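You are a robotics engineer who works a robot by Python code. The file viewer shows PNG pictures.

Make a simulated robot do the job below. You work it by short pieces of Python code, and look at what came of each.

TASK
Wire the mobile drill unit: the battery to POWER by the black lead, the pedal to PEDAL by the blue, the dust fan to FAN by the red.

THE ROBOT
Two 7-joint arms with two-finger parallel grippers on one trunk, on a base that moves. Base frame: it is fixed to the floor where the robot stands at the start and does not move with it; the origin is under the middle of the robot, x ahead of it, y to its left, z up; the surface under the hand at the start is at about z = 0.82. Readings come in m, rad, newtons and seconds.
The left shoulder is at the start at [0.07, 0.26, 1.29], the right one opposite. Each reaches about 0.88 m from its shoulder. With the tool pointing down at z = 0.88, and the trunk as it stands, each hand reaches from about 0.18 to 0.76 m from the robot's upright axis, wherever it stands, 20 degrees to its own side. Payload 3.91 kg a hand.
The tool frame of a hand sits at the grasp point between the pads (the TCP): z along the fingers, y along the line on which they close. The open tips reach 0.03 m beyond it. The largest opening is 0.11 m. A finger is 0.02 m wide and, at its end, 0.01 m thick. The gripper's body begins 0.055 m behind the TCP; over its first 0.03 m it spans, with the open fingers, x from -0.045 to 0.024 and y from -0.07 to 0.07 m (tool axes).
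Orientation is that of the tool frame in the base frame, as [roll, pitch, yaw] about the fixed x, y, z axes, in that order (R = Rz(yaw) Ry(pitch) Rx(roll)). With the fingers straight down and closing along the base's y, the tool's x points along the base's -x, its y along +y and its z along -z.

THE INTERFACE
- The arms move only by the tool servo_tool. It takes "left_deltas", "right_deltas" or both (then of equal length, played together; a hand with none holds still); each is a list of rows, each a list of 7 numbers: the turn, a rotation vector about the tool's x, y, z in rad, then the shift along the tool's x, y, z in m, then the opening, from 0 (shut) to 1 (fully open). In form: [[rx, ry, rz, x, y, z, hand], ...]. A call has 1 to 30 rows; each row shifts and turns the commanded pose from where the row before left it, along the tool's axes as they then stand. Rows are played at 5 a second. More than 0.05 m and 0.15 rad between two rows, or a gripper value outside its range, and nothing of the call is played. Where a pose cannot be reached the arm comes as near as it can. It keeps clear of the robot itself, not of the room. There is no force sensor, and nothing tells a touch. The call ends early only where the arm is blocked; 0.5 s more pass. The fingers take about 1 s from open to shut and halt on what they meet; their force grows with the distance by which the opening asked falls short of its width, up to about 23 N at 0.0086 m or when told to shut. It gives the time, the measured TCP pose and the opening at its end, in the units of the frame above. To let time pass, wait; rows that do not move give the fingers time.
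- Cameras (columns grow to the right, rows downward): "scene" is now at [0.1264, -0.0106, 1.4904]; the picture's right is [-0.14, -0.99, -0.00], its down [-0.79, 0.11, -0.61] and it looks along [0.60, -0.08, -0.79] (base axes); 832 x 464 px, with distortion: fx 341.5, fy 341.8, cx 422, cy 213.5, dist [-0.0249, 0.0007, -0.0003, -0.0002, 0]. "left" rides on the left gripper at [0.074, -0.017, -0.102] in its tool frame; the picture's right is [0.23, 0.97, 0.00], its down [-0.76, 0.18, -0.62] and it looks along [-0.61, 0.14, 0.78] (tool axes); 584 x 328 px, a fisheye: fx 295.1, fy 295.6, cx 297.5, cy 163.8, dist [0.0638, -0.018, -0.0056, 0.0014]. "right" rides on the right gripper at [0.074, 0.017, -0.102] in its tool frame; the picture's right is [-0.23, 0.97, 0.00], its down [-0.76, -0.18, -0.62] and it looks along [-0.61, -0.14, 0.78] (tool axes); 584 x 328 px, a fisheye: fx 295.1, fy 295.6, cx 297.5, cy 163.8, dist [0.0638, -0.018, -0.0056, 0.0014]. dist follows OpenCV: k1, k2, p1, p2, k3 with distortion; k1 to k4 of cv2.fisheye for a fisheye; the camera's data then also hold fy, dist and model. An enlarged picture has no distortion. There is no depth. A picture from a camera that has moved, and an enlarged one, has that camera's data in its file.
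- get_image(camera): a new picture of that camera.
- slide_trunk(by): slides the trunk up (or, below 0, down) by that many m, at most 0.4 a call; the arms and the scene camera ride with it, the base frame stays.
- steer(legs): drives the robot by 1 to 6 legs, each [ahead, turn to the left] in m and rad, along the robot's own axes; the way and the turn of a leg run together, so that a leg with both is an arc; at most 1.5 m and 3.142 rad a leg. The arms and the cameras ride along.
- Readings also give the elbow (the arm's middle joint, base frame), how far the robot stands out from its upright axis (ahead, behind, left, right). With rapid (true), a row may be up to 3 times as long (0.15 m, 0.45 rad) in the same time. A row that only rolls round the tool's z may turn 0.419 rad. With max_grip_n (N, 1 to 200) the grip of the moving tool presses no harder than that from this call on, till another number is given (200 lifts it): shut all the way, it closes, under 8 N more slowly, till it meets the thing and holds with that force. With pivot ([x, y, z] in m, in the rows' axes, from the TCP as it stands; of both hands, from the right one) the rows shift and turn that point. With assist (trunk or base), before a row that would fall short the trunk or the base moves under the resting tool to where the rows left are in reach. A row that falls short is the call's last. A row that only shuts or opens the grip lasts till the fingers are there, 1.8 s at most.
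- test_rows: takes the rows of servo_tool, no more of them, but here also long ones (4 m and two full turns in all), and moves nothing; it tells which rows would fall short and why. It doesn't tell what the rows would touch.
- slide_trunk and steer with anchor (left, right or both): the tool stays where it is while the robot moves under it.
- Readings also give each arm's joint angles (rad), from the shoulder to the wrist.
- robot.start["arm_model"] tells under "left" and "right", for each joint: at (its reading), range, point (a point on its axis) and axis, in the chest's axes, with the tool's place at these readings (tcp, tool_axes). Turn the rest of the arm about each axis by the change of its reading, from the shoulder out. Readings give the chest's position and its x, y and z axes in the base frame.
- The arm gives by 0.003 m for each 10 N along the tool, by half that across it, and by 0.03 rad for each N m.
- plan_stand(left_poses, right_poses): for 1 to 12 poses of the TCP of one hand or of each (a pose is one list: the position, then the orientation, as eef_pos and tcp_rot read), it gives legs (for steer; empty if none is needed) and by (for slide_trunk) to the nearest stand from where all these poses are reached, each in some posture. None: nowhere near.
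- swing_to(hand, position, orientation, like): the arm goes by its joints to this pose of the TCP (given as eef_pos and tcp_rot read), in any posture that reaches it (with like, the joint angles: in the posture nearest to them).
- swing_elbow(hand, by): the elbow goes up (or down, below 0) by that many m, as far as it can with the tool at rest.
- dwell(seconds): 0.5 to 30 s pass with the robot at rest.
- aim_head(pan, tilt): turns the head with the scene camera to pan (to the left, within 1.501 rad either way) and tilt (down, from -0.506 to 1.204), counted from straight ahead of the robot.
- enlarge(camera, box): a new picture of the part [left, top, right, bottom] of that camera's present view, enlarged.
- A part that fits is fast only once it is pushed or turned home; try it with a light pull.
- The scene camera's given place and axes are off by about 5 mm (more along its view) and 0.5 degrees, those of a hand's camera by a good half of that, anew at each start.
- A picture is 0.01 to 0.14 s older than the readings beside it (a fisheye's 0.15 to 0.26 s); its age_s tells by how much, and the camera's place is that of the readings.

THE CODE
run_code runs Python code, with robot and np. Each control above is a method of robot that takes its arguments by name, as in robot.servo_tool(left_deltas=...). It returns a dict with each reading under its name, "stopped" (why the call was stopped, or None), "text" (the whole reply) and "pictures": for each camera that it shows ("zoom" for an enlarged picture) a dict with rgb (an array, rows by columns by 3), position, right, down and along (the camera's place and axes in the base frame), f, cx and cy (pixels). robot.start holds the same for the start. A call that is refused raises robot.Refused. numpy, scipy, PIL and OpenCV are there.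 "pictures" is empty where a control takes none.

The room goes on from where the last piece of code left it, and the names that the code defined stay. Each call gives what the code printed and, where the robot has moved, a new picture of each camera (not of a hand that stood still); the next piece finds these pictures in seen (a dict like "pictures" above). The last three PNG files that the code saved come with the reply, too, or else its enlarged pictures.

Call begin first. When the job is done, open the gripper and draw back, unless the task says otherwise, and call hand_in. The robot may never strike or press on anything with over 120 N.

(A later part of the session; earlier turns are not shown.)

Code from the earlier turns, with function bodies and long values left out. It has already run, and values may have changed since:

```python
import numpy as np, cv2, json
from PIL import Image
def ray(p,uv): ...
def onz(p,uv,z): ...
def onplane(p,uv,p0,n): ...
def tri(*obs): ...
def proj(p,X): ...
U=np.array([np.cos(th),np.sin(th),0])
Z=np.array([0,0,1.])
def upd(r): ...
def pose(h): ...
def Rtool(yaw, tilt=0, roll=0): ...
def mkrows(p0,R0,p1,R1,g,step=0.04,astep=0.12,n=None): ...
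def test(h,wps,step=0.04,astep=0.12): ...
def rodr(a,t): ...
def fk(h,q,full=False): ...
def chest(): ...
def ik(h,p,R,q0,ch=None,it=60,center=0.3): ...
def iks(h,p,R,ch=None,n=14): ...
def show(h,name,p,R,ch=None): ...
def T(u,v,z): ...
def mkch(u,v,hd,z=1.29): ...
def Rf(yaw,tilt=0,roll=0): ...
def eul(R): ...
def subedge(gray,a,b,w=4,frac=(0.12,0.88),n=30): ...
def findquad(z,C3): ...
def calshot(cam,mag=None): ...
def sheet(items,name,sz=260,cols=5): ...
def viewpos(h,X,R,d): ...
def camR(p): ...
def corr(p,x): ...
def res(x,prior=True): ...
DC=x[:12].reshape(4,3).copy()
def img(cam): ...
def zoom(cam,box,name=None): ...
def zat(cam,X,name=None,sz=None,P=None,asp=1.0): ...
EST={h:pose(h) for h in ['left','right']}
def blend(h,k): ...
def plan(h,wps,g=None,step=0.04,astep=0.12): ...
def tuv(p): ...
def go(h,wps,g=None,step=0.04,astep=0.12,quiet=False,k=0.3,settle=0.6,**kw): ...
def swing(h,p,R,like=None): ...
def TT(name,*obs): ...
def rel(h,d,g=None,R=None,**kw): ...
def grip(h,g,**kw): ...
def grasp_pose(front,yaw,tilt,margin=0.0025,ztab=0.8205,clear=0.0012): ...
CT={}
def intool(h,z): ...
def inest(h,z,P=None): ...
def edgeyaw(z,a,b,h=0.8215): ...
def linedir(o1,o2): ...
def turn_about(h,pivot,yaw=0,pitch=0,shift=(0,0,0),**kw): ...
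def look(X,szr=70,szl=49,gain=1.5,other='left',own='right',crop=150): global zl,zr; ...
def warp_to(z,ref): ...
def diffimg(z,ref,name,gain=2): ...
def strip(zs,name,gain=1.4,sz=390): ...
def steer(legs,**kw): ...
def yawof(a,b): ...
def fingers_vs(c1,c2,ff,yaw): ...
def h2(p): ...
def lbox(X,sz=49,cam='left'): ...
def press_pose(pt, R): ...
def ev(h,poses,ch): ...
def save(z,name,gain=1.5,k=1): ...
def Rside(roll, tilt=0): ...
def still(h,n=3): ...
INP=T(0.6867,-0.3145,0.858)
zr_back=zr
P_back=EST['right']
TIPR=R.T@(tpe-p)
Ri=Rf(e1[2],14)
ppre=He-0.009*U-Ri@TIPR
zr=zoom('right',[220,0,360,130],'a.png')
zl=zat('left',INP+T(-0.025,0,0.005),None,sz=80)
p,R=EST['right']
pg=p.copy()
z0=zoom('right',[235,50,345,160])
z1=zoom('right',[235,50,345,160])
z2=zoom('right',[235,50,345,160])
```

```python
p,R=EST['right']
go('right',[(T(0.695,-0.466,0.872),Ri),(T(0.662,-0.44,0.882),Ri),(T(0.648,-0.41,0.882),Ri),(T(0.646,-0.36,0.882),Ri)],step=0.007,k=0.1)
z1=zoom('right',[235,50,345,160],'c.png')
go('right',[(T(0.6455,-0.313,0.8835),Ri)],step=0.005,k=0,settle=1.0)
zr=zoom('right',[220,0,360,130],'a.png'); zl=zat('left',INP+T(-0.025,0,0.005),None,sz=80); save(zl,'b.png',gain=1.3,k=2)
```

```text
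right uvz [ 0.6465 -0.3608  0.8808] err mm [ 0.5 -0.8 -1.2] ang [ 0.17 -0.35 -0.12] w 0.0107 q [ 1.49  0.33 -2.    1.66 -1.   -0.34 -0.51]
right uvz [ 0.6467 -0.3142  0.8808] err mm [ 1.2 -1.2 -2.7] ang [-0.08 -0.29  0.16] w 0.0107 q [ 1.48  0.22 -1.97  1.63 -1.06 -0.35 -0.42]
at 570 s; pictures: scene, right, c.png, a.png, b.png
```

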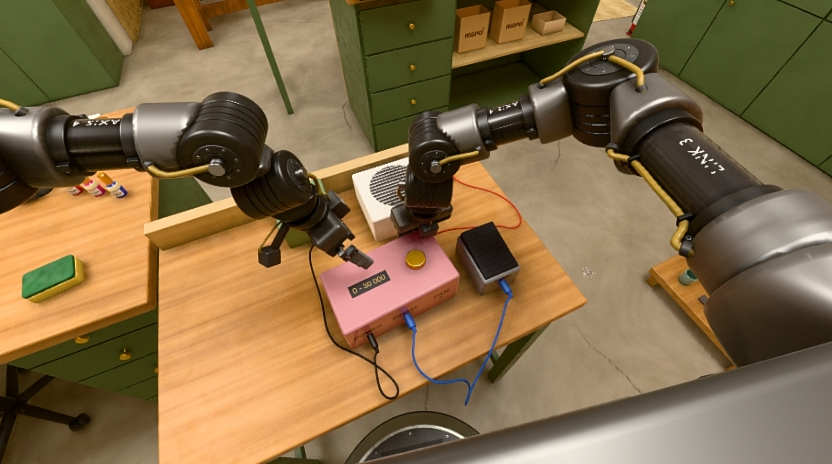

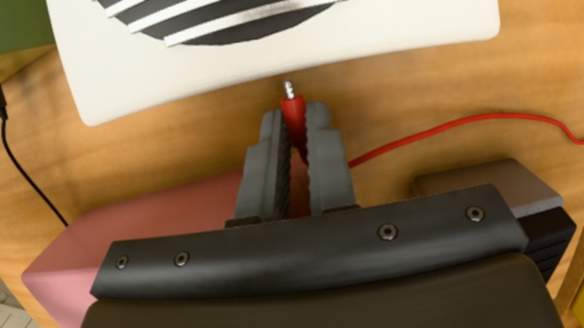

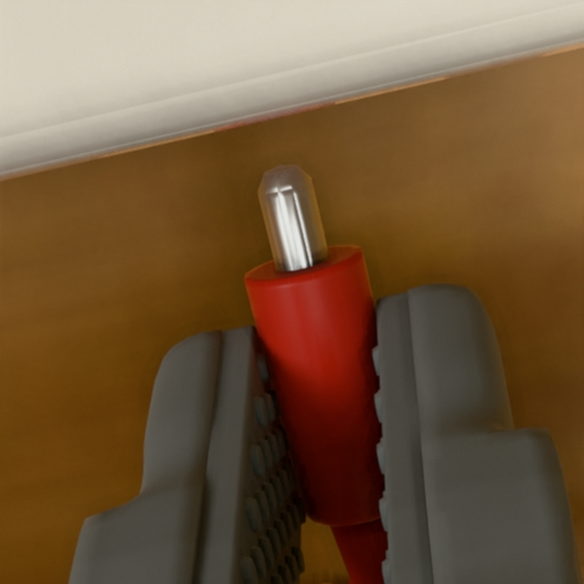

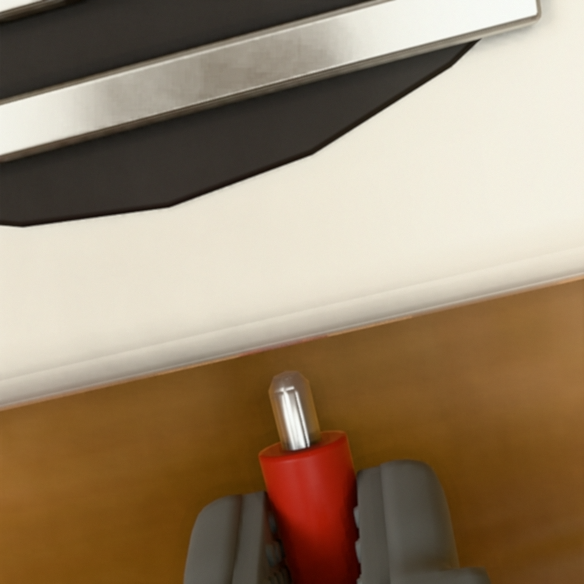

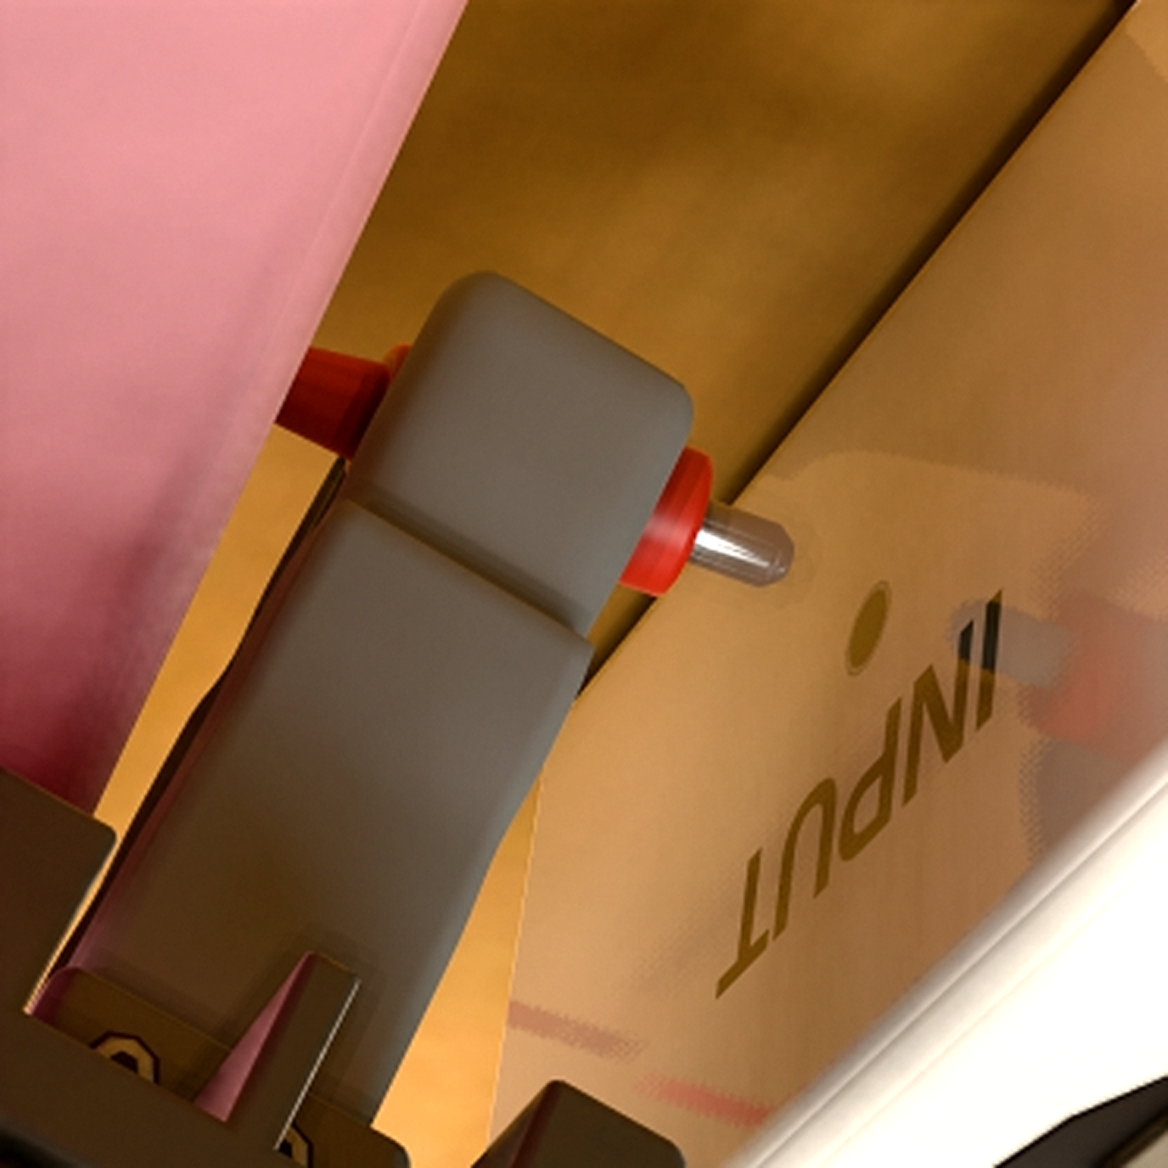

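```python
zs=zat('scene',T(0.53,-0.23,0.88),'a.png',sz=220,asp=1.4)
zs3=zat('scene',T(0.58,-0.30,0.92),'b.png',sz=80,asp=1.4)
```

```text
at 570 s; pictures: a.png, b.png
```

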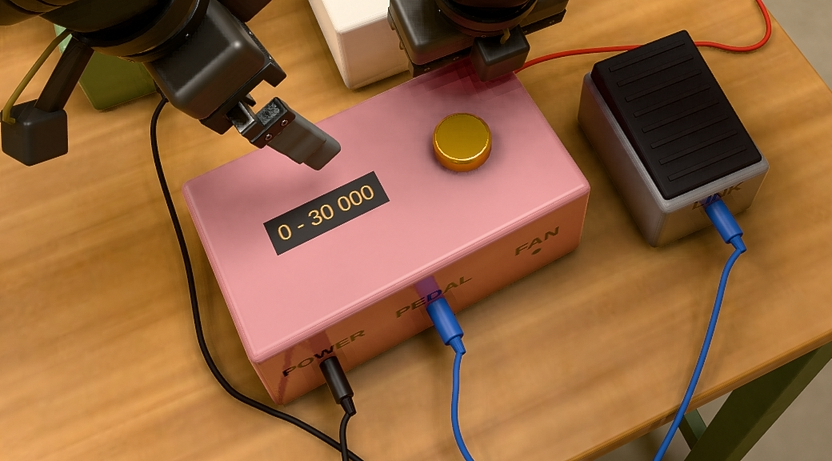

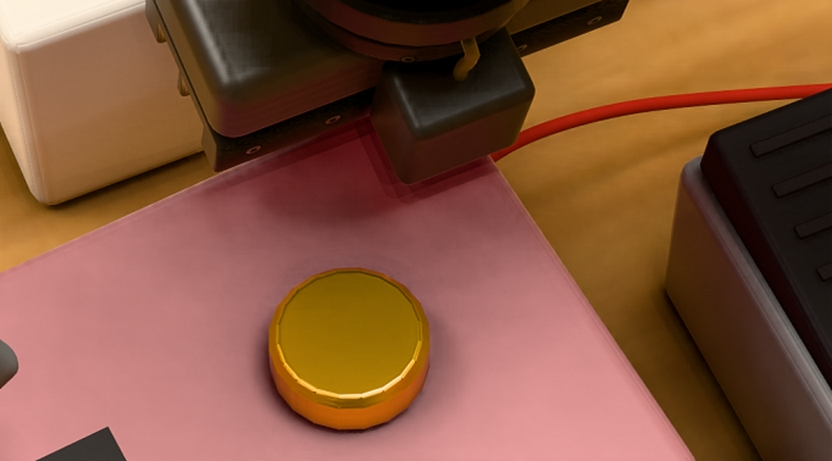

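```python
Dn=np.array([onz(zs,uv,0.9135) for uv in [(263,224),(374,170),(389,201),(277,254)]])
def ang(D): d=(D[1]-D[0]+D[2]-D[3]); return np.degrees(np.arctan2(d[0],-d[1]))
print('display now',tuv(Dn.mean(0)),ang(Dn),'start',tuv(DC.mean(0)),ang(DC))
cs=[onz(zs,uv,0.9125) for uv in [(254,362),(591,188),(183,186)]]; print([tuv(c) for c in cs], 'centre',tuv((cs[1]+cs[2])/2))
print('knob',tuv(onz(zs3,(349,333),0.929)),'r',80/zs3['f']*np.linalg.norm(onz(zs3,(349,333),0.929)-zs3['position']))
p,R=EST['right']
print('block low corner',R.T@(onplane(zs3,(406,183),p+R@np.array([-0.045,0,0]),R[:,0])-p))
```

```text
display now [ 0.5478 -0.1793  0.9135] 16.187817266173028 start [ 0.5526 -0.2019  0.9135] 11.910707118793994
[array([ 0.4768, -0.1133,  0.9125]), array([ 0.4977, -0.3366,  0.9125]), array([ 0.601 , -0.1018,  0.9125])] centre [ 0.5493 -0.2192  0.9125]
knob [ 0.5552 -0.2732  0.929 ] r 0.018668461776683947
block low corner [-0.045  -0.0128 -0.0587]
at 570 s; pictures: none, as the robot has not moved
```

```python
zr2=zoom('right',[140,10,220,80],'a.png')
```

```text
at 570 s; pictures: a.png
```

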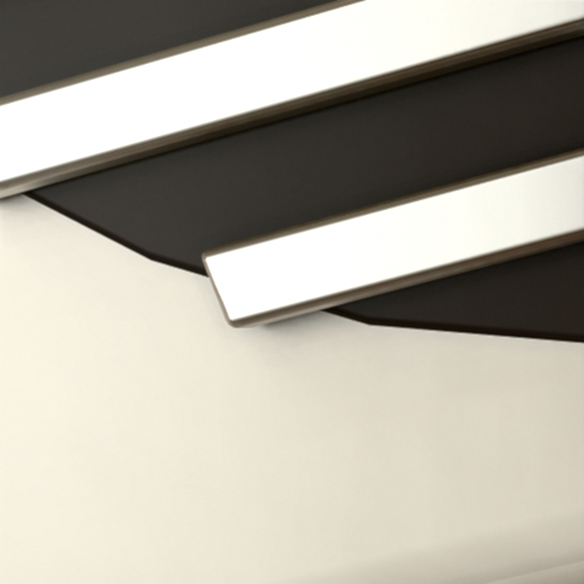

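```python
def side_ref(zr,zr2,a,b):
    sl=onz(zr2,a,0.9025); sr=onz(zr,b,0.9025); return sl,sr
sl,sr=side_ref(zr,zr2,(229,321),(539,17)); print(tuv(sl),tuv(sr),np.linalg.norm(sl-sr),yawof(sl,sr)-90)
fy=yawof(sl,sr)-90; nf=np.array([np.cos(np.radians(fy)),np.sin(np.radians(fy)),0]); sf=np.cross(Z,nf)
zb_=inest('right',zr_back,P_back); print('hole vs slat left end in back view',(onz(zb_,(316.5,136),0.8572)-onz(zb_,(117,33),0.9025))@sf)
vs=[onz(zr,uv,0.9003) for uv in [(24,226),(170,207),(313,154)]]; print([((v-(sl+sr)/2)@sf) for v in vs])
tp=TT('tip',(zr,(287,372)),(zl,h2((791,558))))
d,yw,pt=linedir((zr,(287,372),(302,444)),(zl,h2((791,558)),h2((295,385)))); print(yw,pt, linedir((zr,(287,372),(302,444)),(zl,h2((791,558)),h2((680,521)))))
mid=(sl+sr)/2
tpr=onz(zr,(287,372),tp[2]); lat=(mid-tpr)@sf; print('lateral mm',lat*1000)
Hh=onplane(zl,h2((868.5,628)),tp+lat*sf,sf); print('hole',tuv(Hh),'off',(Hh-tp)@nf*1000,(Hh-tp)@sf*1000,(Hh-tp)[2]*1000)
```

```text
[ 0.7024 -0.2803  0.9025] [ 0.7035 -0.3435  0.9025] 0.06318335147778172 11.92824633546968
hole vs slat left end in back view -0.030672607111885856
[np.float64(0.012387423581860171), np.float64(-0.00019163749624898449), np.float64(-0.012749330211110283)]
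tip uvz [ 0.6767 -0.3133  0.8539] [0.001, 0.001]
11.041999089560658 -0.6762826290695888 (array([ 0.9808,  0.1932, -0.0271]), np.float64(11.142284495679254), np.float64(-1.55210586483069))
lateral mm 1.3314830534641684
hole [ 0.6842 -0.3118  0.8586] off 7.591024384378857 1.3314830534642328 4.702503798601265
at 570 s; pictures: none, as the robot has not moved
```

```python
NU=np.array([1,np.tan(np.radians(fy-10.915)),0])
turn_about('right',tp,yaw=0.7,pitch=0.8,shift=0.0046*NU+np.array([0,0.0015,0.0048]),step=0.002,settle=1.0)
zr=zoom('right',[220,0,360,130],'a.png'); zl=zat('left',INP+T(-0.012,0,0.0),None,sz=49); save(zl,'b.png',gain=1.3,k=2)
```

```text
right uvz [ 0.6497 -0.3128  0.8849] err mm [ 0. -1. -3.] ang [-0.01 -0.04  0.01] w 0.0107 q [ 1.51  0.22 -1.99  1.65 -1.04 -0.33 -0.41]
at 573 s; pictures: scene, right, a.png, b.png
```

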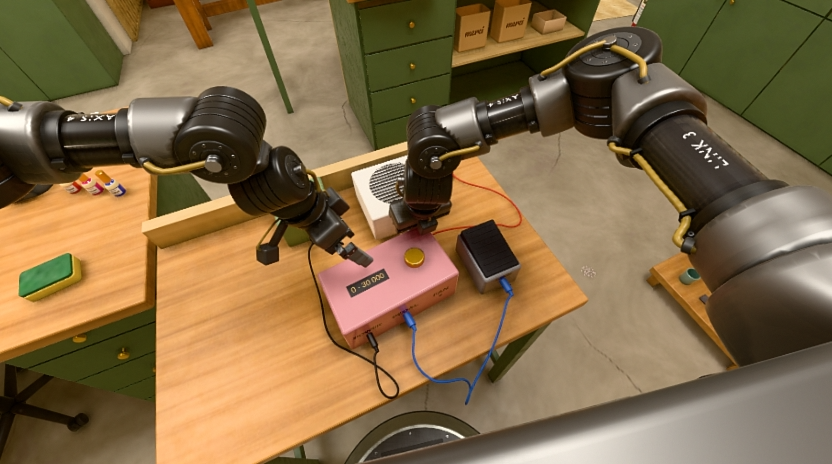

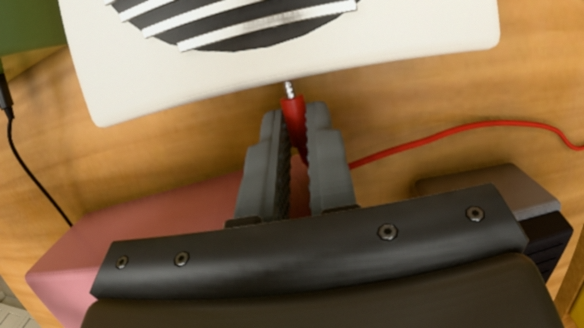

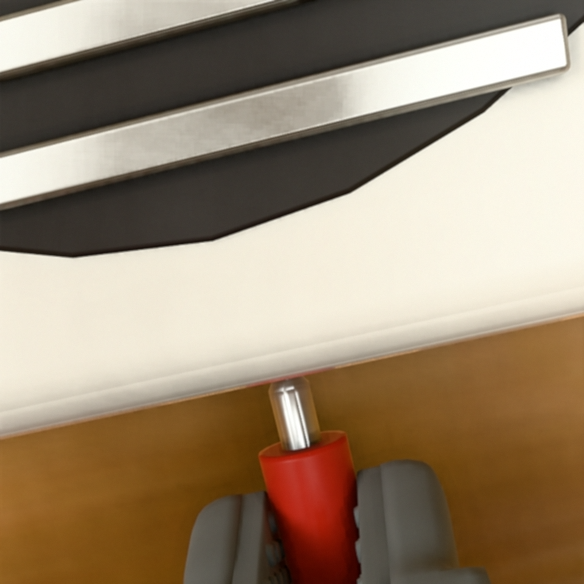

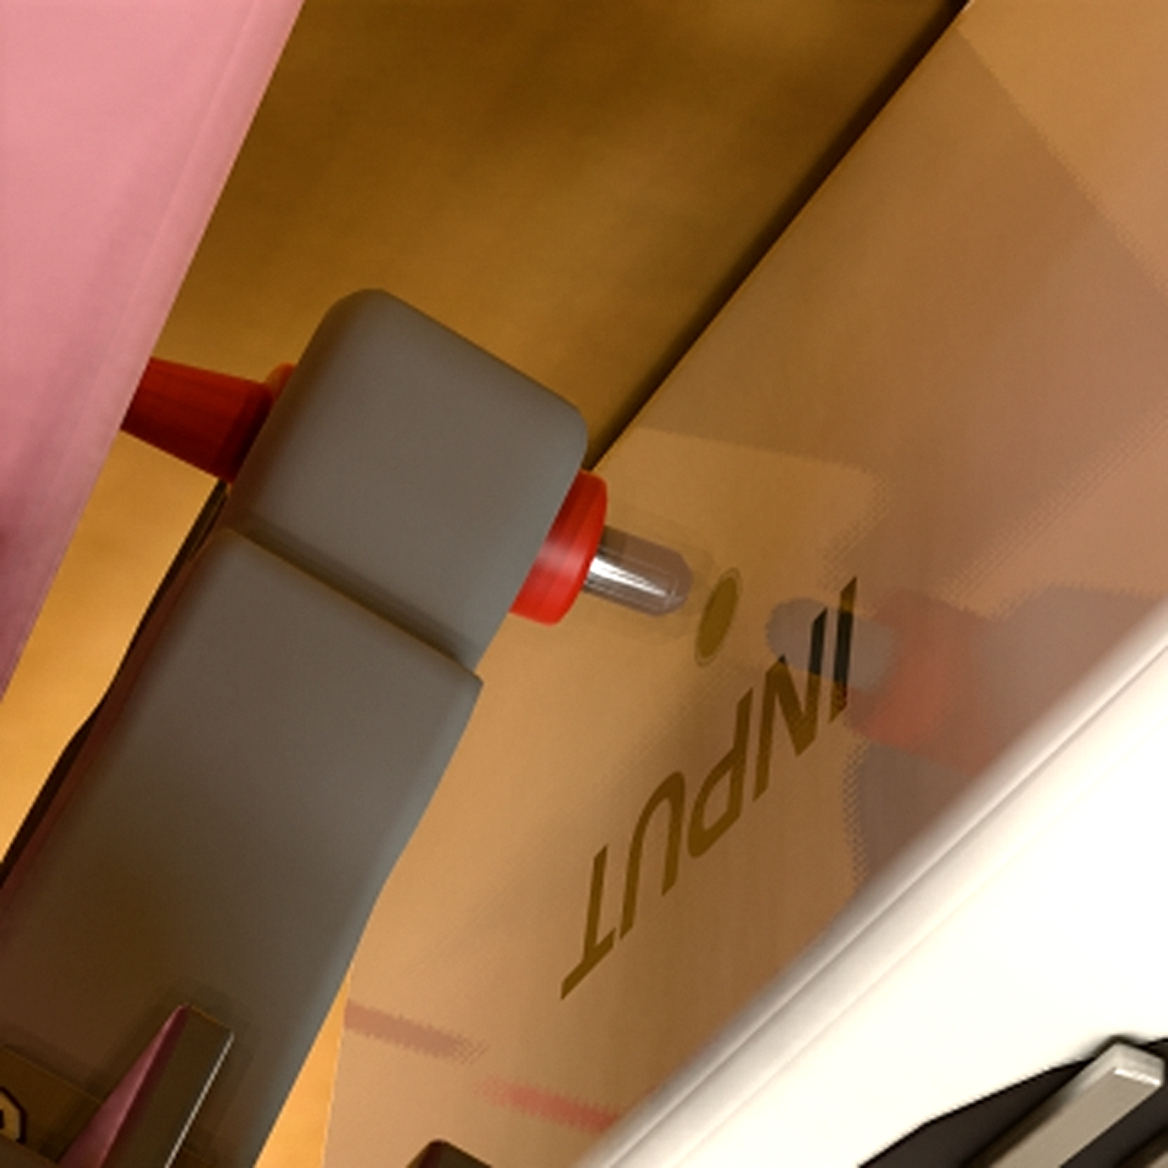

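```python
pf=T(0.6842,-0.3118,0.8586)
foot=onplane(zl,h2((729,605.5)),pf,nf); hh=onplane(zl,h2((718,617)),pf,nf); print('mirror: lat, z mm',(hh-foot)@sf*1000,(hh-foot)[2]*1000)
p,R=EST['right']; zt_=zr['position'][2]-((p+R@CT['right']['position'])[2]-(p+R@TIPR)[2])
tpr=onz(zr,(287,372),zt_); print(tuv(tpr))
for zz in [0.899,0.9003,0.902]: print('grille lat mm',(onz(zr,(213,240),zz)-tpr)@sf*1000)
print('spacing',np.linalg.norm(onz(zr,(74,257),0.9003)-onz(zr,(351,191),0.9003)),np.linalg.norm(vs[0]-vs[2]))
```

```text
mirror: lat, z mm -1.9016777853753515 -0.09867029068044708
[ 0.6789 -0.3122  0.8594]
grille lat mm -0.6406315433074492
grille lat mm -0.8415380832129387
grille lat mm -1.1042620200124509
spacing 0.02492757223387251 0.02513679021728493
at 573 s; pictures: none, as the robot has not moved
```

```python
rel('right',0.0015*NU+np.array([0,-0.0011,0.0004]),step=0.0007,settle=1.0)
zr=zoom('right',[220,0,360,130],'a.png'); BOXL=lbox(INP+T(-0.012,0,0)); zl=zoom('left',BOXL); 
Image.fromarray(cv2.resize(np.clip(zl['rgb'][200:400,230:450]*1.4,0,255).astype(np.uint8),None,fx=4,fy=4,interpolation=cv2.INTER_CUBIC)).save('b.png')
```

```text
right uvz [ 0.6511 -0.3143  0.8871] err mm [-0.1 -1.4 -1.2] ang [ 0.08 -0.14  0.02] w 0.0107 q [ 1.51  0.22 -1.99  1.64 -1.04 -0.33 -0.41]
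at 574 s; pictures: scene, a.png, b.png
```

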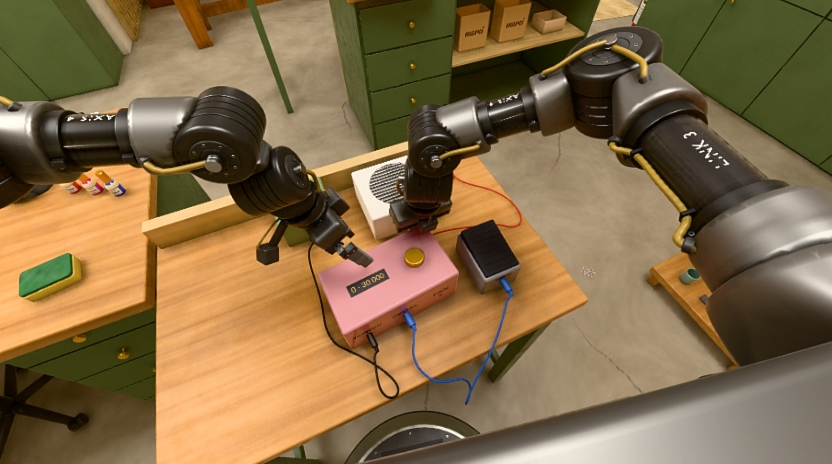

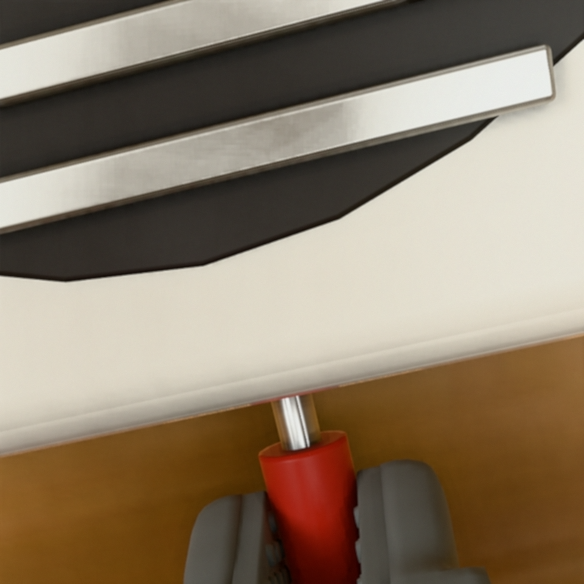

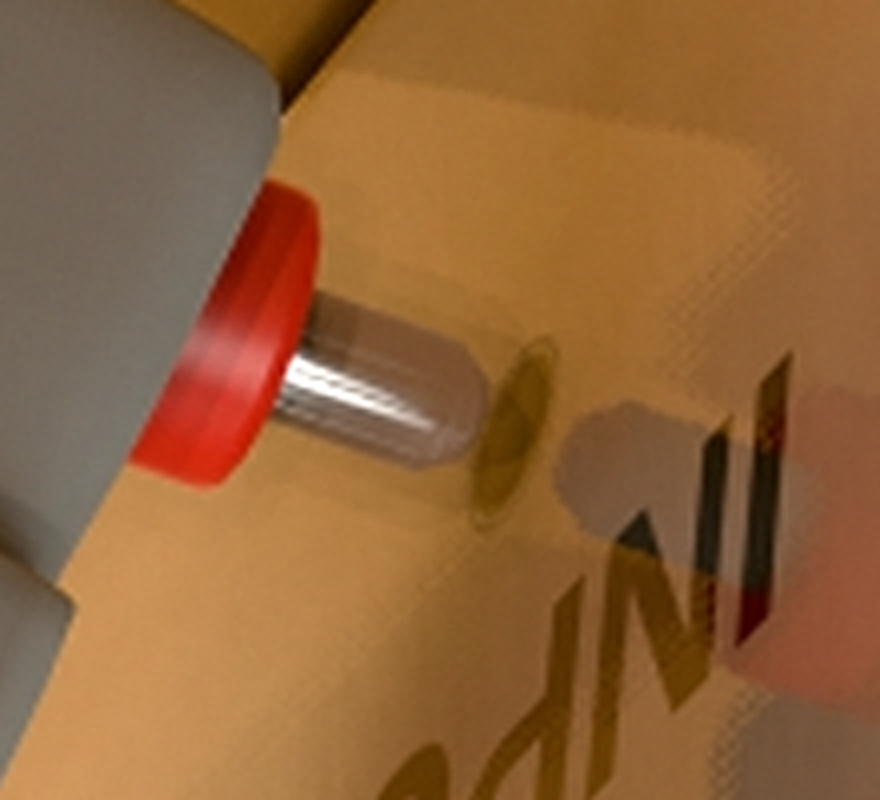

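```python
LL=[zl]
rel('right',0.005*NU,step=0.001,settle=0.8); LL.append(zoom('left',BOXL)); strip(LL,'a.png',sz=584)
RP=Rtool(-78,35); pP=press_pose(T(0.762,-0.250,0.901),RP); print(tuv(pP),ev('left',[(pP,RP)],chest()))
```

```text
right uvz [ 0.6555 -0.3116  0.8856] err mm [-0.7  1.2 -2.7] ang [ 0.13  0.16 -0.06] w 0.0107 q [ 1.51  0.21 -1.99  1.62 -1.03 -0.31 -0.43]
[ 0.7618 -0.241   0.9313]  0.63(j2 q7  1.2)
at 577 s; pictures: scene, right, a.png
```

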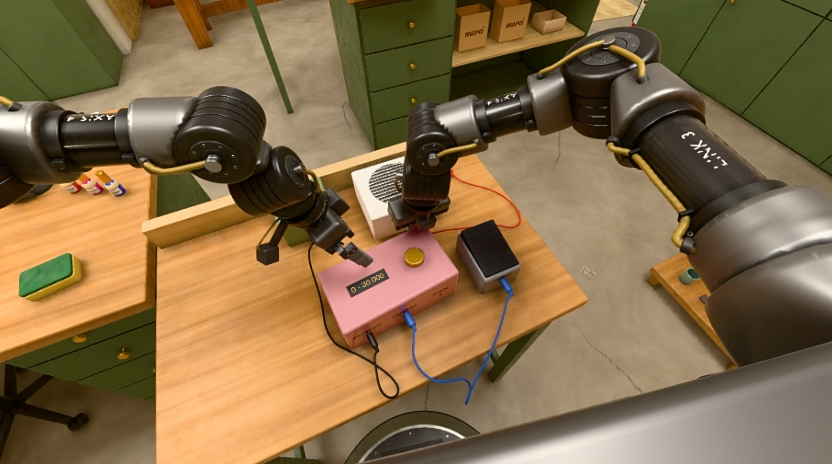

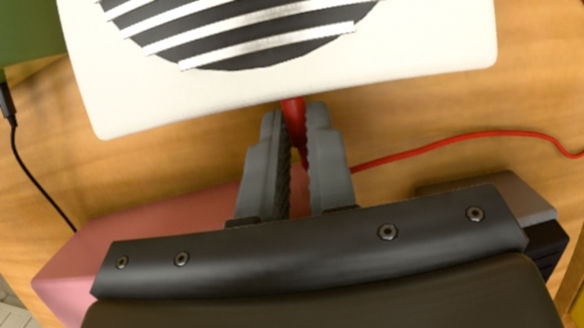

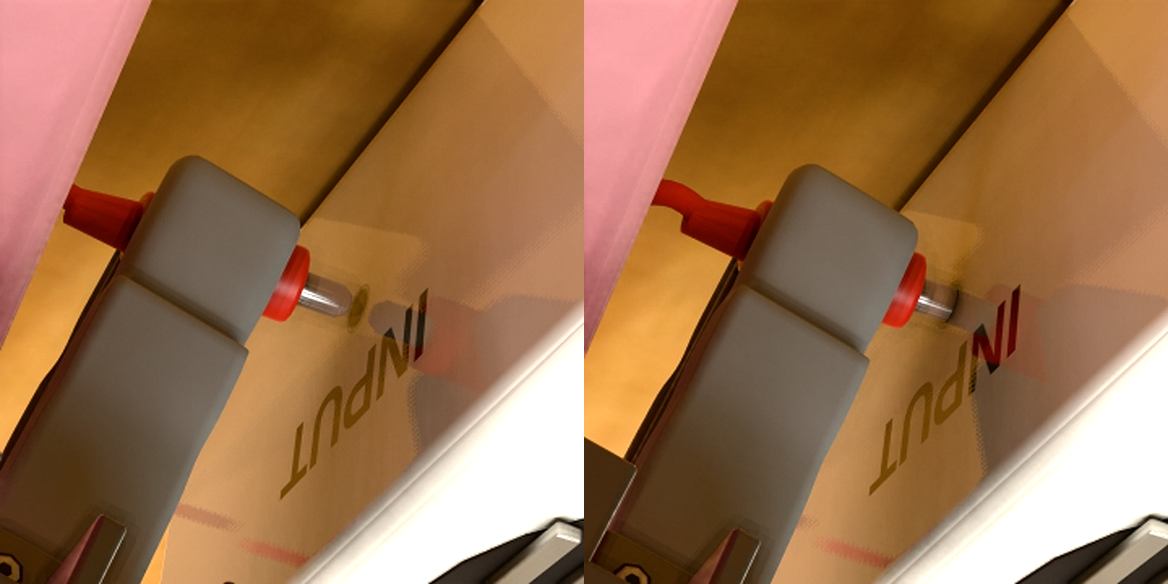

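```python
go('left',[(T(0.70,-0.12,1.02),Rtool(-75,30)),(pP+T(0,0.05,0.06),RP),(pP+0.012*Z,RP)],g=0.78,step=0.02)
zl=zat('left',T(0.76,-0.25,0.90),None,sz=260); save(zl,'b.png',gain=1.0)
zs=zat('scene',T(0.73,-0.26,0.93),'c.png',sz=130,asp=1.4)
```

```text
left uvz [ 0.7633 -0.241   0.9422] err mm [ 1.4 -0.  -1.1] ang [-0.   -0.02  0.11] w 0.0852 q [ 1.42  0.24 -1.75  1.21 -0.75  0.16  1.23]
at 581 s; pictures: scene, left, b.png, c.png
```

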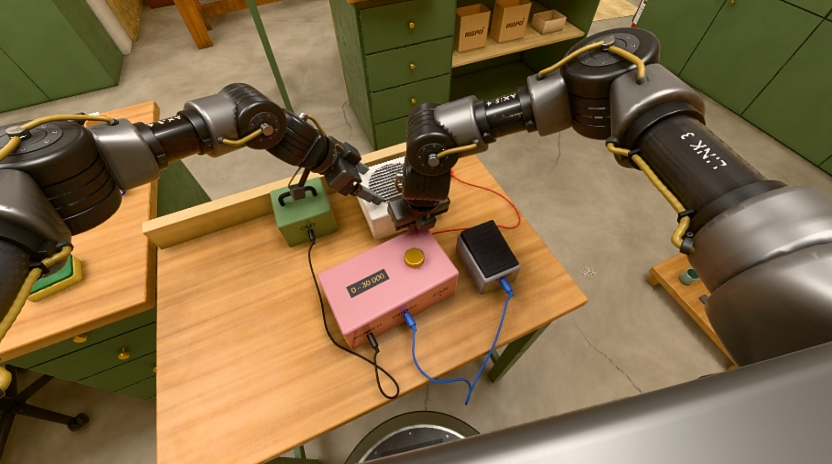

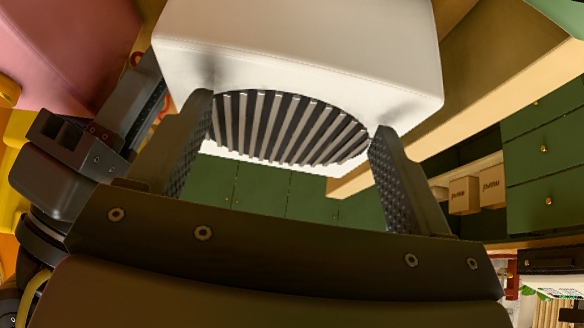

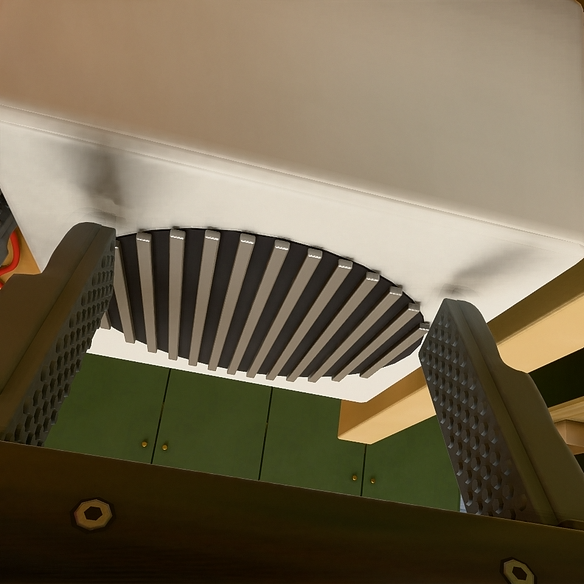

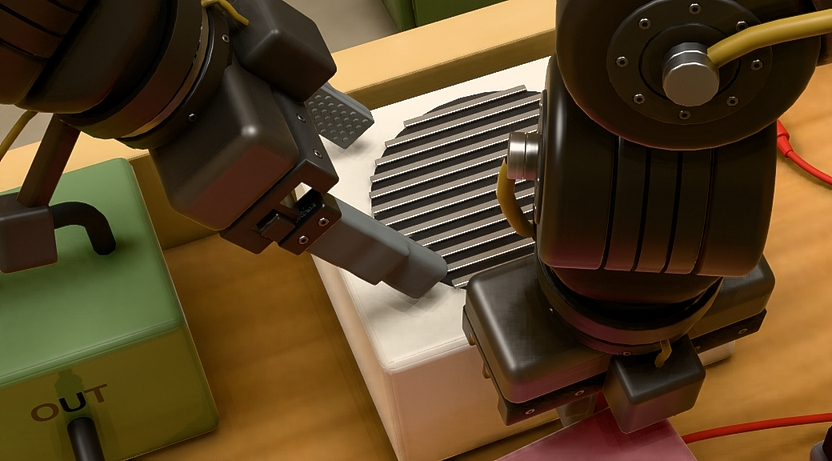

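```python
rel('left',(0,0,-0.010),step=0.004)
rel('left',(0,0,-0.005),step=0.001)
rel('left',(0,0,-0.004),step=0.001)
FB=[230,20,350,140]
def shift_of(z,ref,tb):
    a=cv2.cvtColor(ref['rgb'],cv2.COLOR_RGB2GRAY)[tb[1]:tb[3],tb[0]:tb[2]]; b=cv2.cvtColor(z['rgb'],cv2.COLOR_RGB2GRAY)
    m=cv2.matchTemplate(b,a,cv2.TM_CCOEFF_NORMED); _,v,_,l=cv2.minMaxLoc(m); return (l[0]-tb[0],l[1]-tb[1]),round(v,2)
L=[zoom('right',FB)]; BOXP=[170,20,420,170]; P0=zoom('left',BOXP)
for s in [0.003,0.003,0.002,0.002]:
    rel('right',s*NU,step=0.001,settle=0.6); L.append(zoom('right',FB))
    print('   left',tuv(pose('left')[0]),shift_of(L[-1],L[0],(60,120,500,300)))
strip(L,'a.png',sz=330,gain=1); diffimg(zoom('left',BOXP),P0,'b.png',gain=1.2)
```

```text
left uvz [ 0.762  -0.2386  0.9352] err mm [-0.3  2.4  2.2] ang [-0.4  -0.05  0.05] w 0.0855 q [ 1.41  0.24 -1.75  1.2  -0.74  0.16  1.22]
left uvz [ 0.762  -0.2384  0.9351] err mm [-0.2  2.6  7.1] ang [-0.62 -0.15  0.09] w 0.0855 q [ 1.41  0.24 -1.75  1.2  -0.73  0.16  1.22]
left uvz [ 0.762  -0.2383  0.9351] err mm [-0.3  2.7 11.1] ang [-0.9  -0.21  0.14] w 0.0855 q [ 1.4   0.24 -1.74  1.19 -0.73  0.16  1.21]
right uvz [ 0.6565 -0.3115  0.887 ] err mm [-2.7  1.2 -1.3] ang [ 0.02  0.14 -0.2 ] w 0.0107 q [ 1.51  0.21 -1.99  1.61 -1.03 -0.31 -0.44]
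   left [ 0.762  -0.2383  0.9351] ((1, 2), 1.0)
right uvz [ 0.6586 -0.3135  0.8858] err mm [-3.6 -0.8 -2.5] ang [-0.13  0.52  0.01] w 0.0107 q [ 1.51  0.2  -1.99  1.59 -1.03 -0.29 -0.45]
   left [ 0.762  -0.2383  0.9351] ((12, 34), 0.99)
right uvz [ 0.6589 -0.3134  0.8858] err mm [-5.3 -0.8 -2.5] ang [-0.13  0.52  0.12] w 0.0107 q [ 1.51  0.2  -1.99  1.59 -1.03 -0.29 -0.45]
   left [ 0.762  -0.2383  0.9351] ((14, 39), 0.99)
right uvz [ 0.6593 -0.3137  0.8863] err mm [-6.9 -1.1 -2. ] ang [-0.16  0.63 -0.11] w 0.0107 q [ 1.51  0.2  -1.99  1.58 -1.03 -0.29 -0.45]
   left [ 0.7621 -0.2383  0.9351] ((18, 54), 0.99)
at 592 s; pictures: scene, left, a.png, b.png
```

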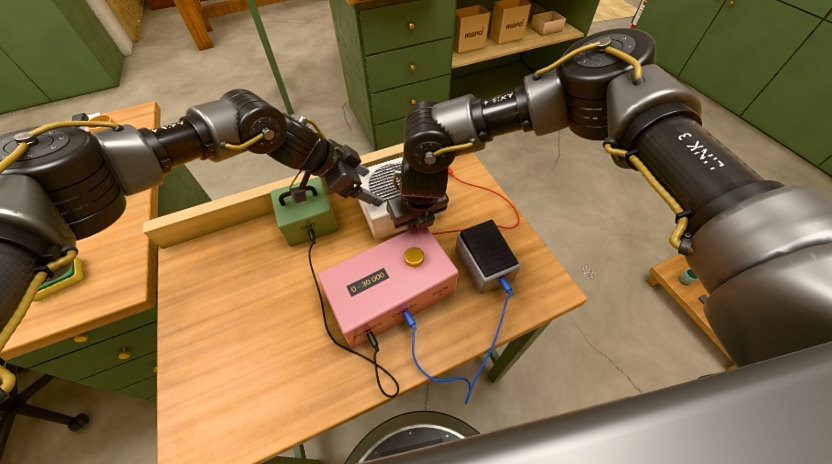

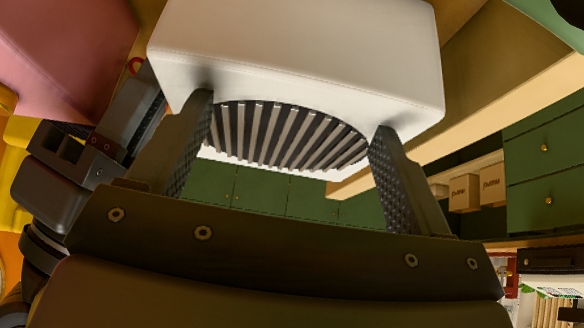

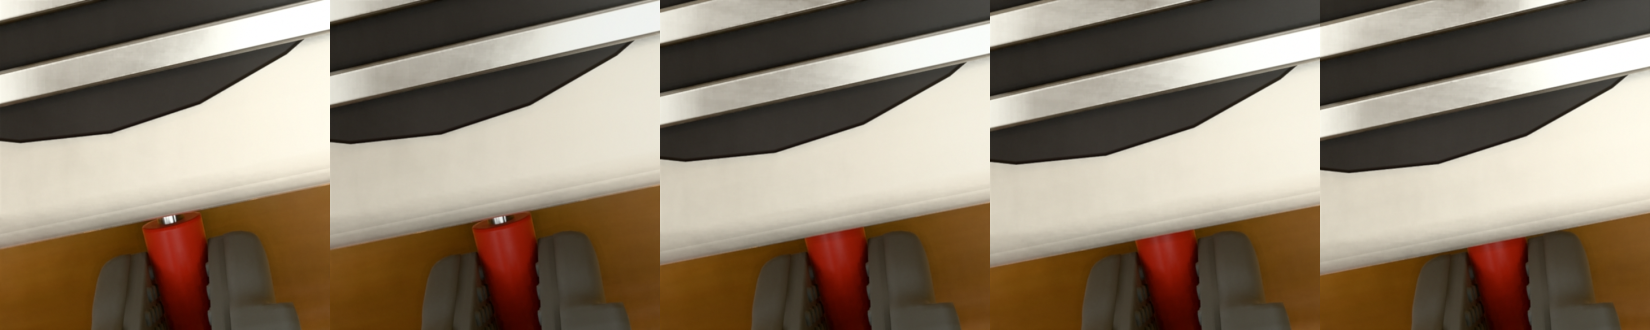

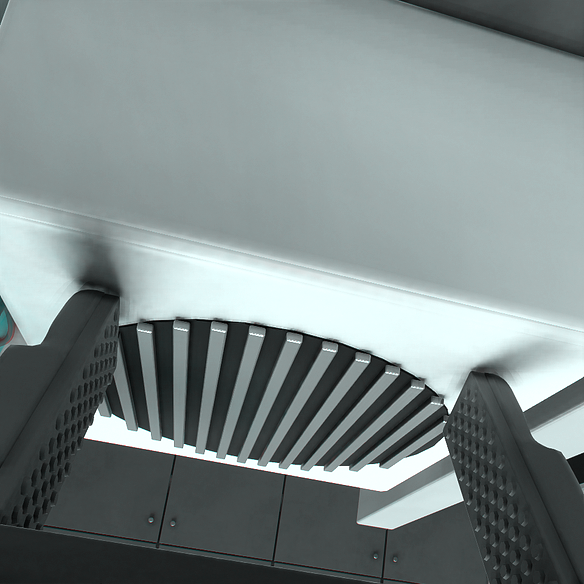

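```python
L0=L[0]; L=[L[-1]]
for s in [0.002,0.002,0.002]:
    rel('right',s*NU,step=0.001,settle=0.6); L.append(zoom('right',FB))
    print('   left',tuv(pose('left')[0]),shift_of(L[-1],L0,(60,120,500,300)))
strip(L,'a.png',sz=330,gain=1); diffimg(zoom('left',BOXP),P0,'b.png',gain=1.2)
```

```text
right uvz [ 0.6597 -0.3138  0.8864] err mm [-8.5 -1.2 -1.9] ang [-0.28  0.66 -0.14] w 0.0107 q [ 1.51  0.2  -1.99  1.58 -1.03 -0.28 -0.45]
   left [ 0.7621 -0.2383  0.9351] ((19, 58), 0.98)
right uvz [ 0.6632 -0.313   0.8858] err mm [-6.9 -0.4 -2.5] ang [-0.27  0.6  -0.19] w 0.0107 q [ 1.51  0.2  -1.99  1.56 -1.03 -0.28 -0.46]
   left [ 0.7624 -0.2384  0.9351] ((26, 95), 0.97)
right uvz [ 0.6652 -0.3126  0.8865] err mm [-7.  -0.1 -1.8] ang [-0.32  0.83 -0.19] w 0.0107 q [ 1.51  0.19 -1.99  1.55 -1.03 -0.27 -0.46]
   left [ 0.7625 -0.2384  0.9351] ((31, 112), 0.96)
at 596 s; pictures: scene, right, a.png, b.png
```

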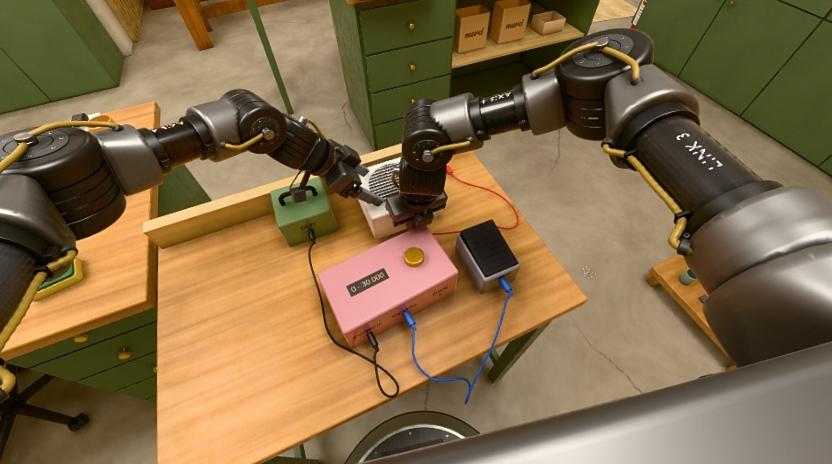

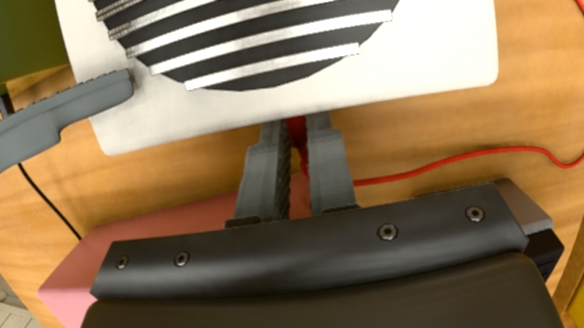

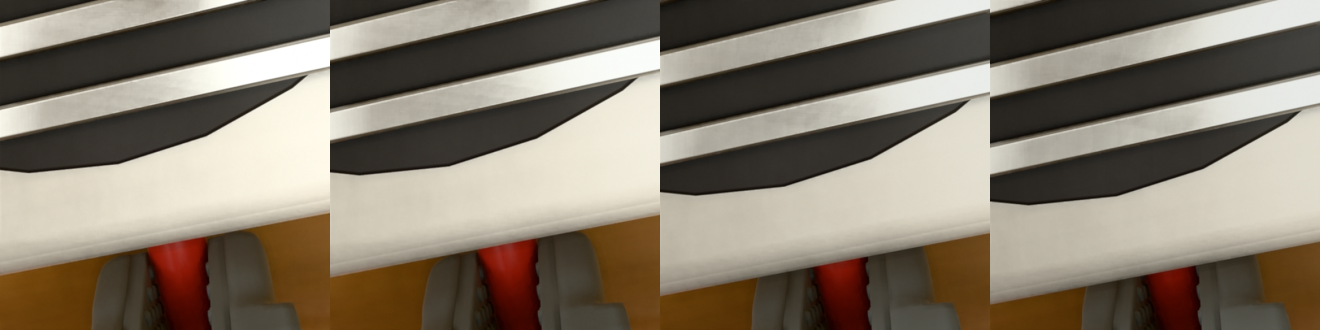

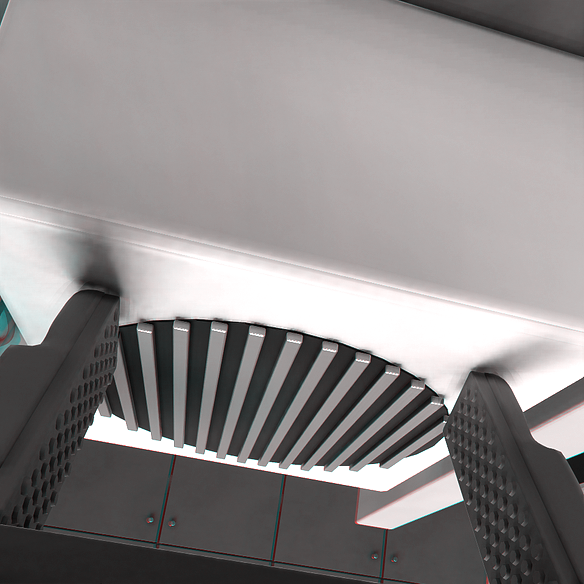

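```python
rel('right',0.002*NU,step=0.001,settle=0.6); print(shift_of(zoom('right',FB),L0,(60,120,500,300)))
rel('right',-0.008*NU,step=0.002,settle=0.6); print(shift_of(zoom('right',FB),L0,(60,120,500,300)))
rel('left',(0,0,0.016),step=0.003); rel('left',(0,0.04,0.05),step=0.02,k=0.5)
X=T(0.684,-0.312,0.858); RV=Rtool(-80,18); pv=viewpos('left',X,RV,0.31)+0.03*Z; print(tuv(pv))
go('left',[(pv+0.02*Z,RV),(pv,RV)],g=1.0)
BOXL=lbox(X); zl=zoom('left',BOXL); save(zl,'b.png',gain=1.3,k=2)
```

```text
right uvz [ 0.6688 -0.313   0.8863] err mm [-5.4 -0.5 -2. ] ang [-0.21  0.85 -0.16] w 0.0107 q [ 1.51  0.19 -1.99  1.54 -1.03 -0.27 -0.47]
((21, 115), 0.95)
right uvz [ 0.6659 -0.3123  0.8861] err mm [-0.3  0.3 -2.2] ang [-0.01 -0.28 -0.29] w 0.0107 q [ 1.51  0.2  -1.99  1.57 -1.02 -0.3  -0.46]
((19, 102), 0.97)
left uvz [ 0.7609 -0.2384  0.9386] err mm [-1.3  2.6 -1.4] ang [-0.06 -0.03  0.03] w 0.0856 q [ 1.42  0.24 -1.74  1.21 -0.75  0.15  1.23]
left uvz [ 0.7617 -0.2002  0.9891] err mm [-0.6  0.8 -0.9] ang [-0.06 -0.03  0.03] w 0.0856 q [ 1.48  0.36 -1.71  1.37 -0.81  0.15  1.26]
[ 0.6597 -0.1596  0.9863]
left uvz [ 0.6586 -0.1584  0.9858] err mm [-1.1  1.2 -0.5] ang [ 0.22  0.13 -0.28] w 0.1095 q [ 1.54  0.36 -1.74  1.74 -1.08 -0.06  1.55]
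at 605 s; pictures: scene, left, b.png
```

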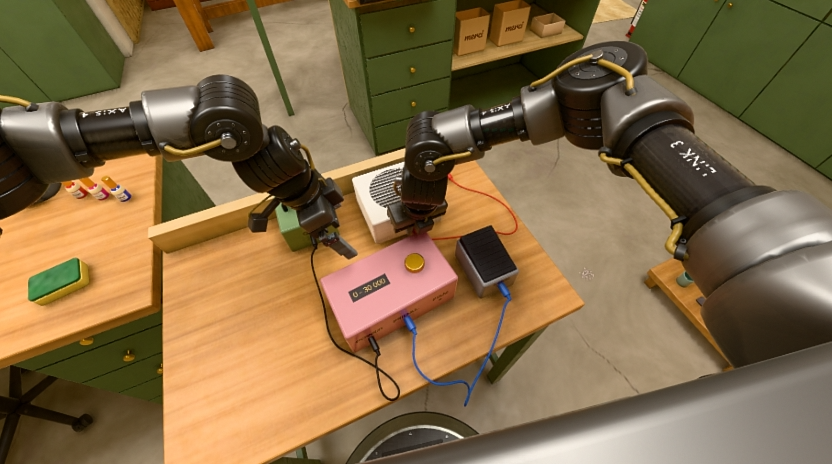

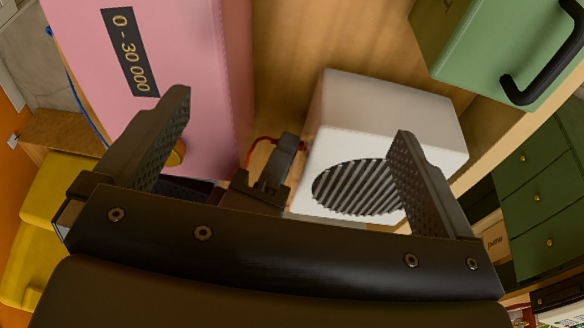

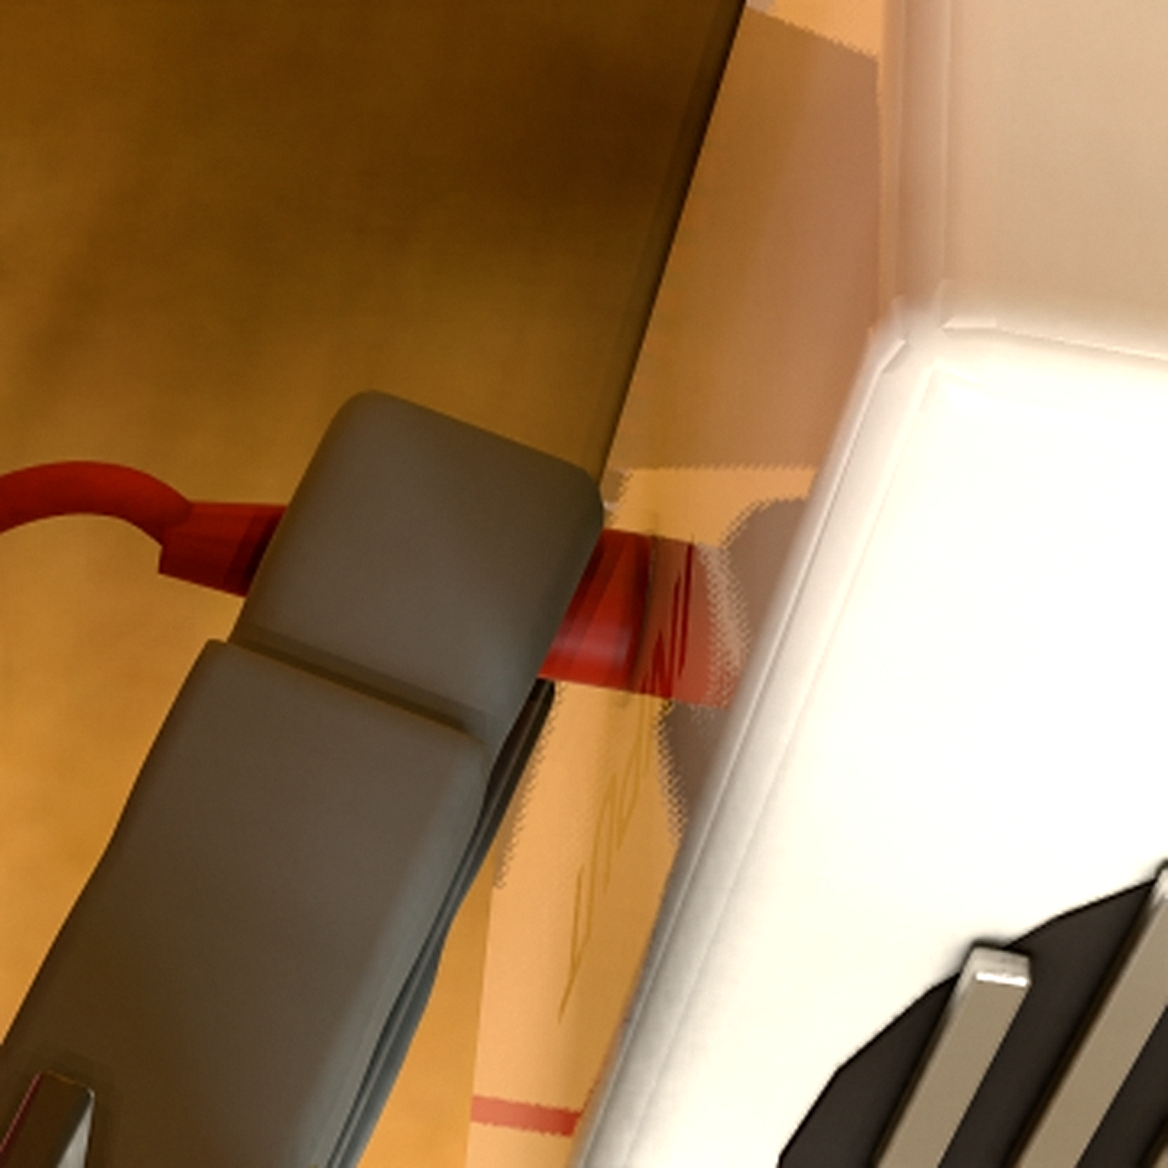

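```python
LL=[zl]
rel('right',-0.003*NU,step=0.001,settle=0.7); LL.append(zoom('left',BOXL))
rel('right',0.0035*NU,step=0.001,settle=0.5)
grip('right',0.26); blend('right',0.5)
rel('right',(-0.002,0,0.03),step=0.008)
rel('right',(-0.005,0,0.04),step=0.015)
rel('right',(0.02,-0.14,0.07),step=0.03,k=0.3)
LL.append(zat('left',X,None,sz=49))
Image.fromarray(cv2.resize(np.clip(np.vstack([z['rgb'][220:390,60:420] for z in LL])*1.4,0,255).astype(np.uint8),None,fx=2,fy=2,interpolation=cv2.INTER_CUBIC)).save('a.png')
zs=zat('scene',T(0.70,-0.44,0.84),'c.png',sz=170,asp=1.4)
```

```text
right uvz [ 0.6653 -0.312   0.8858] err mm [ 2.1  0.6 -2.5] ang [ 0.26 -0.16 -0.05] w 0.0107 q [ 1.47  0.2  -2.    1.55 -0.99 -0.32 -0.48]
right uvz [ 0.6654 -0.312   0.8858] err mm [-1.3  0.6 -2.5] ang [ 0.23 -0.05 -0.05] w 0.0107 q [ 1.47  0.2  -2.    1.54 -0.99 -0.32 -0.49]
right width 0.029
right uvz [ 0.6648 -0.3104  0.9158] err mm [ 0.5  2.3 -1.4] ang [ 0.12 -0.02 -0.02] w 0.029 q [ 1.52  0.21 -1.97  1.6  -1.05 -0.29 -0.44]
right uvz [ 0.6589 -0.3117  0.9577] err mm [-0.5  1.   0.5] ang [ 0.12 -0.02 -0.02] w 0.029 q [ 1.6   0.23 -1.93  1.69 -1.12 -0.26 -0.37]
right uvz [ 0.677  -0.4531  1.027 ] err mm [-2.4 -0.3 -0.2] ang [ 0.12 -0.02 -0.02] w 0.029 q [ 1.73  0.54 -1.91  1.69 -1.14 -0.1  -0.67]
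at 615 s; pictures: scene, right, a.png, c.png
```

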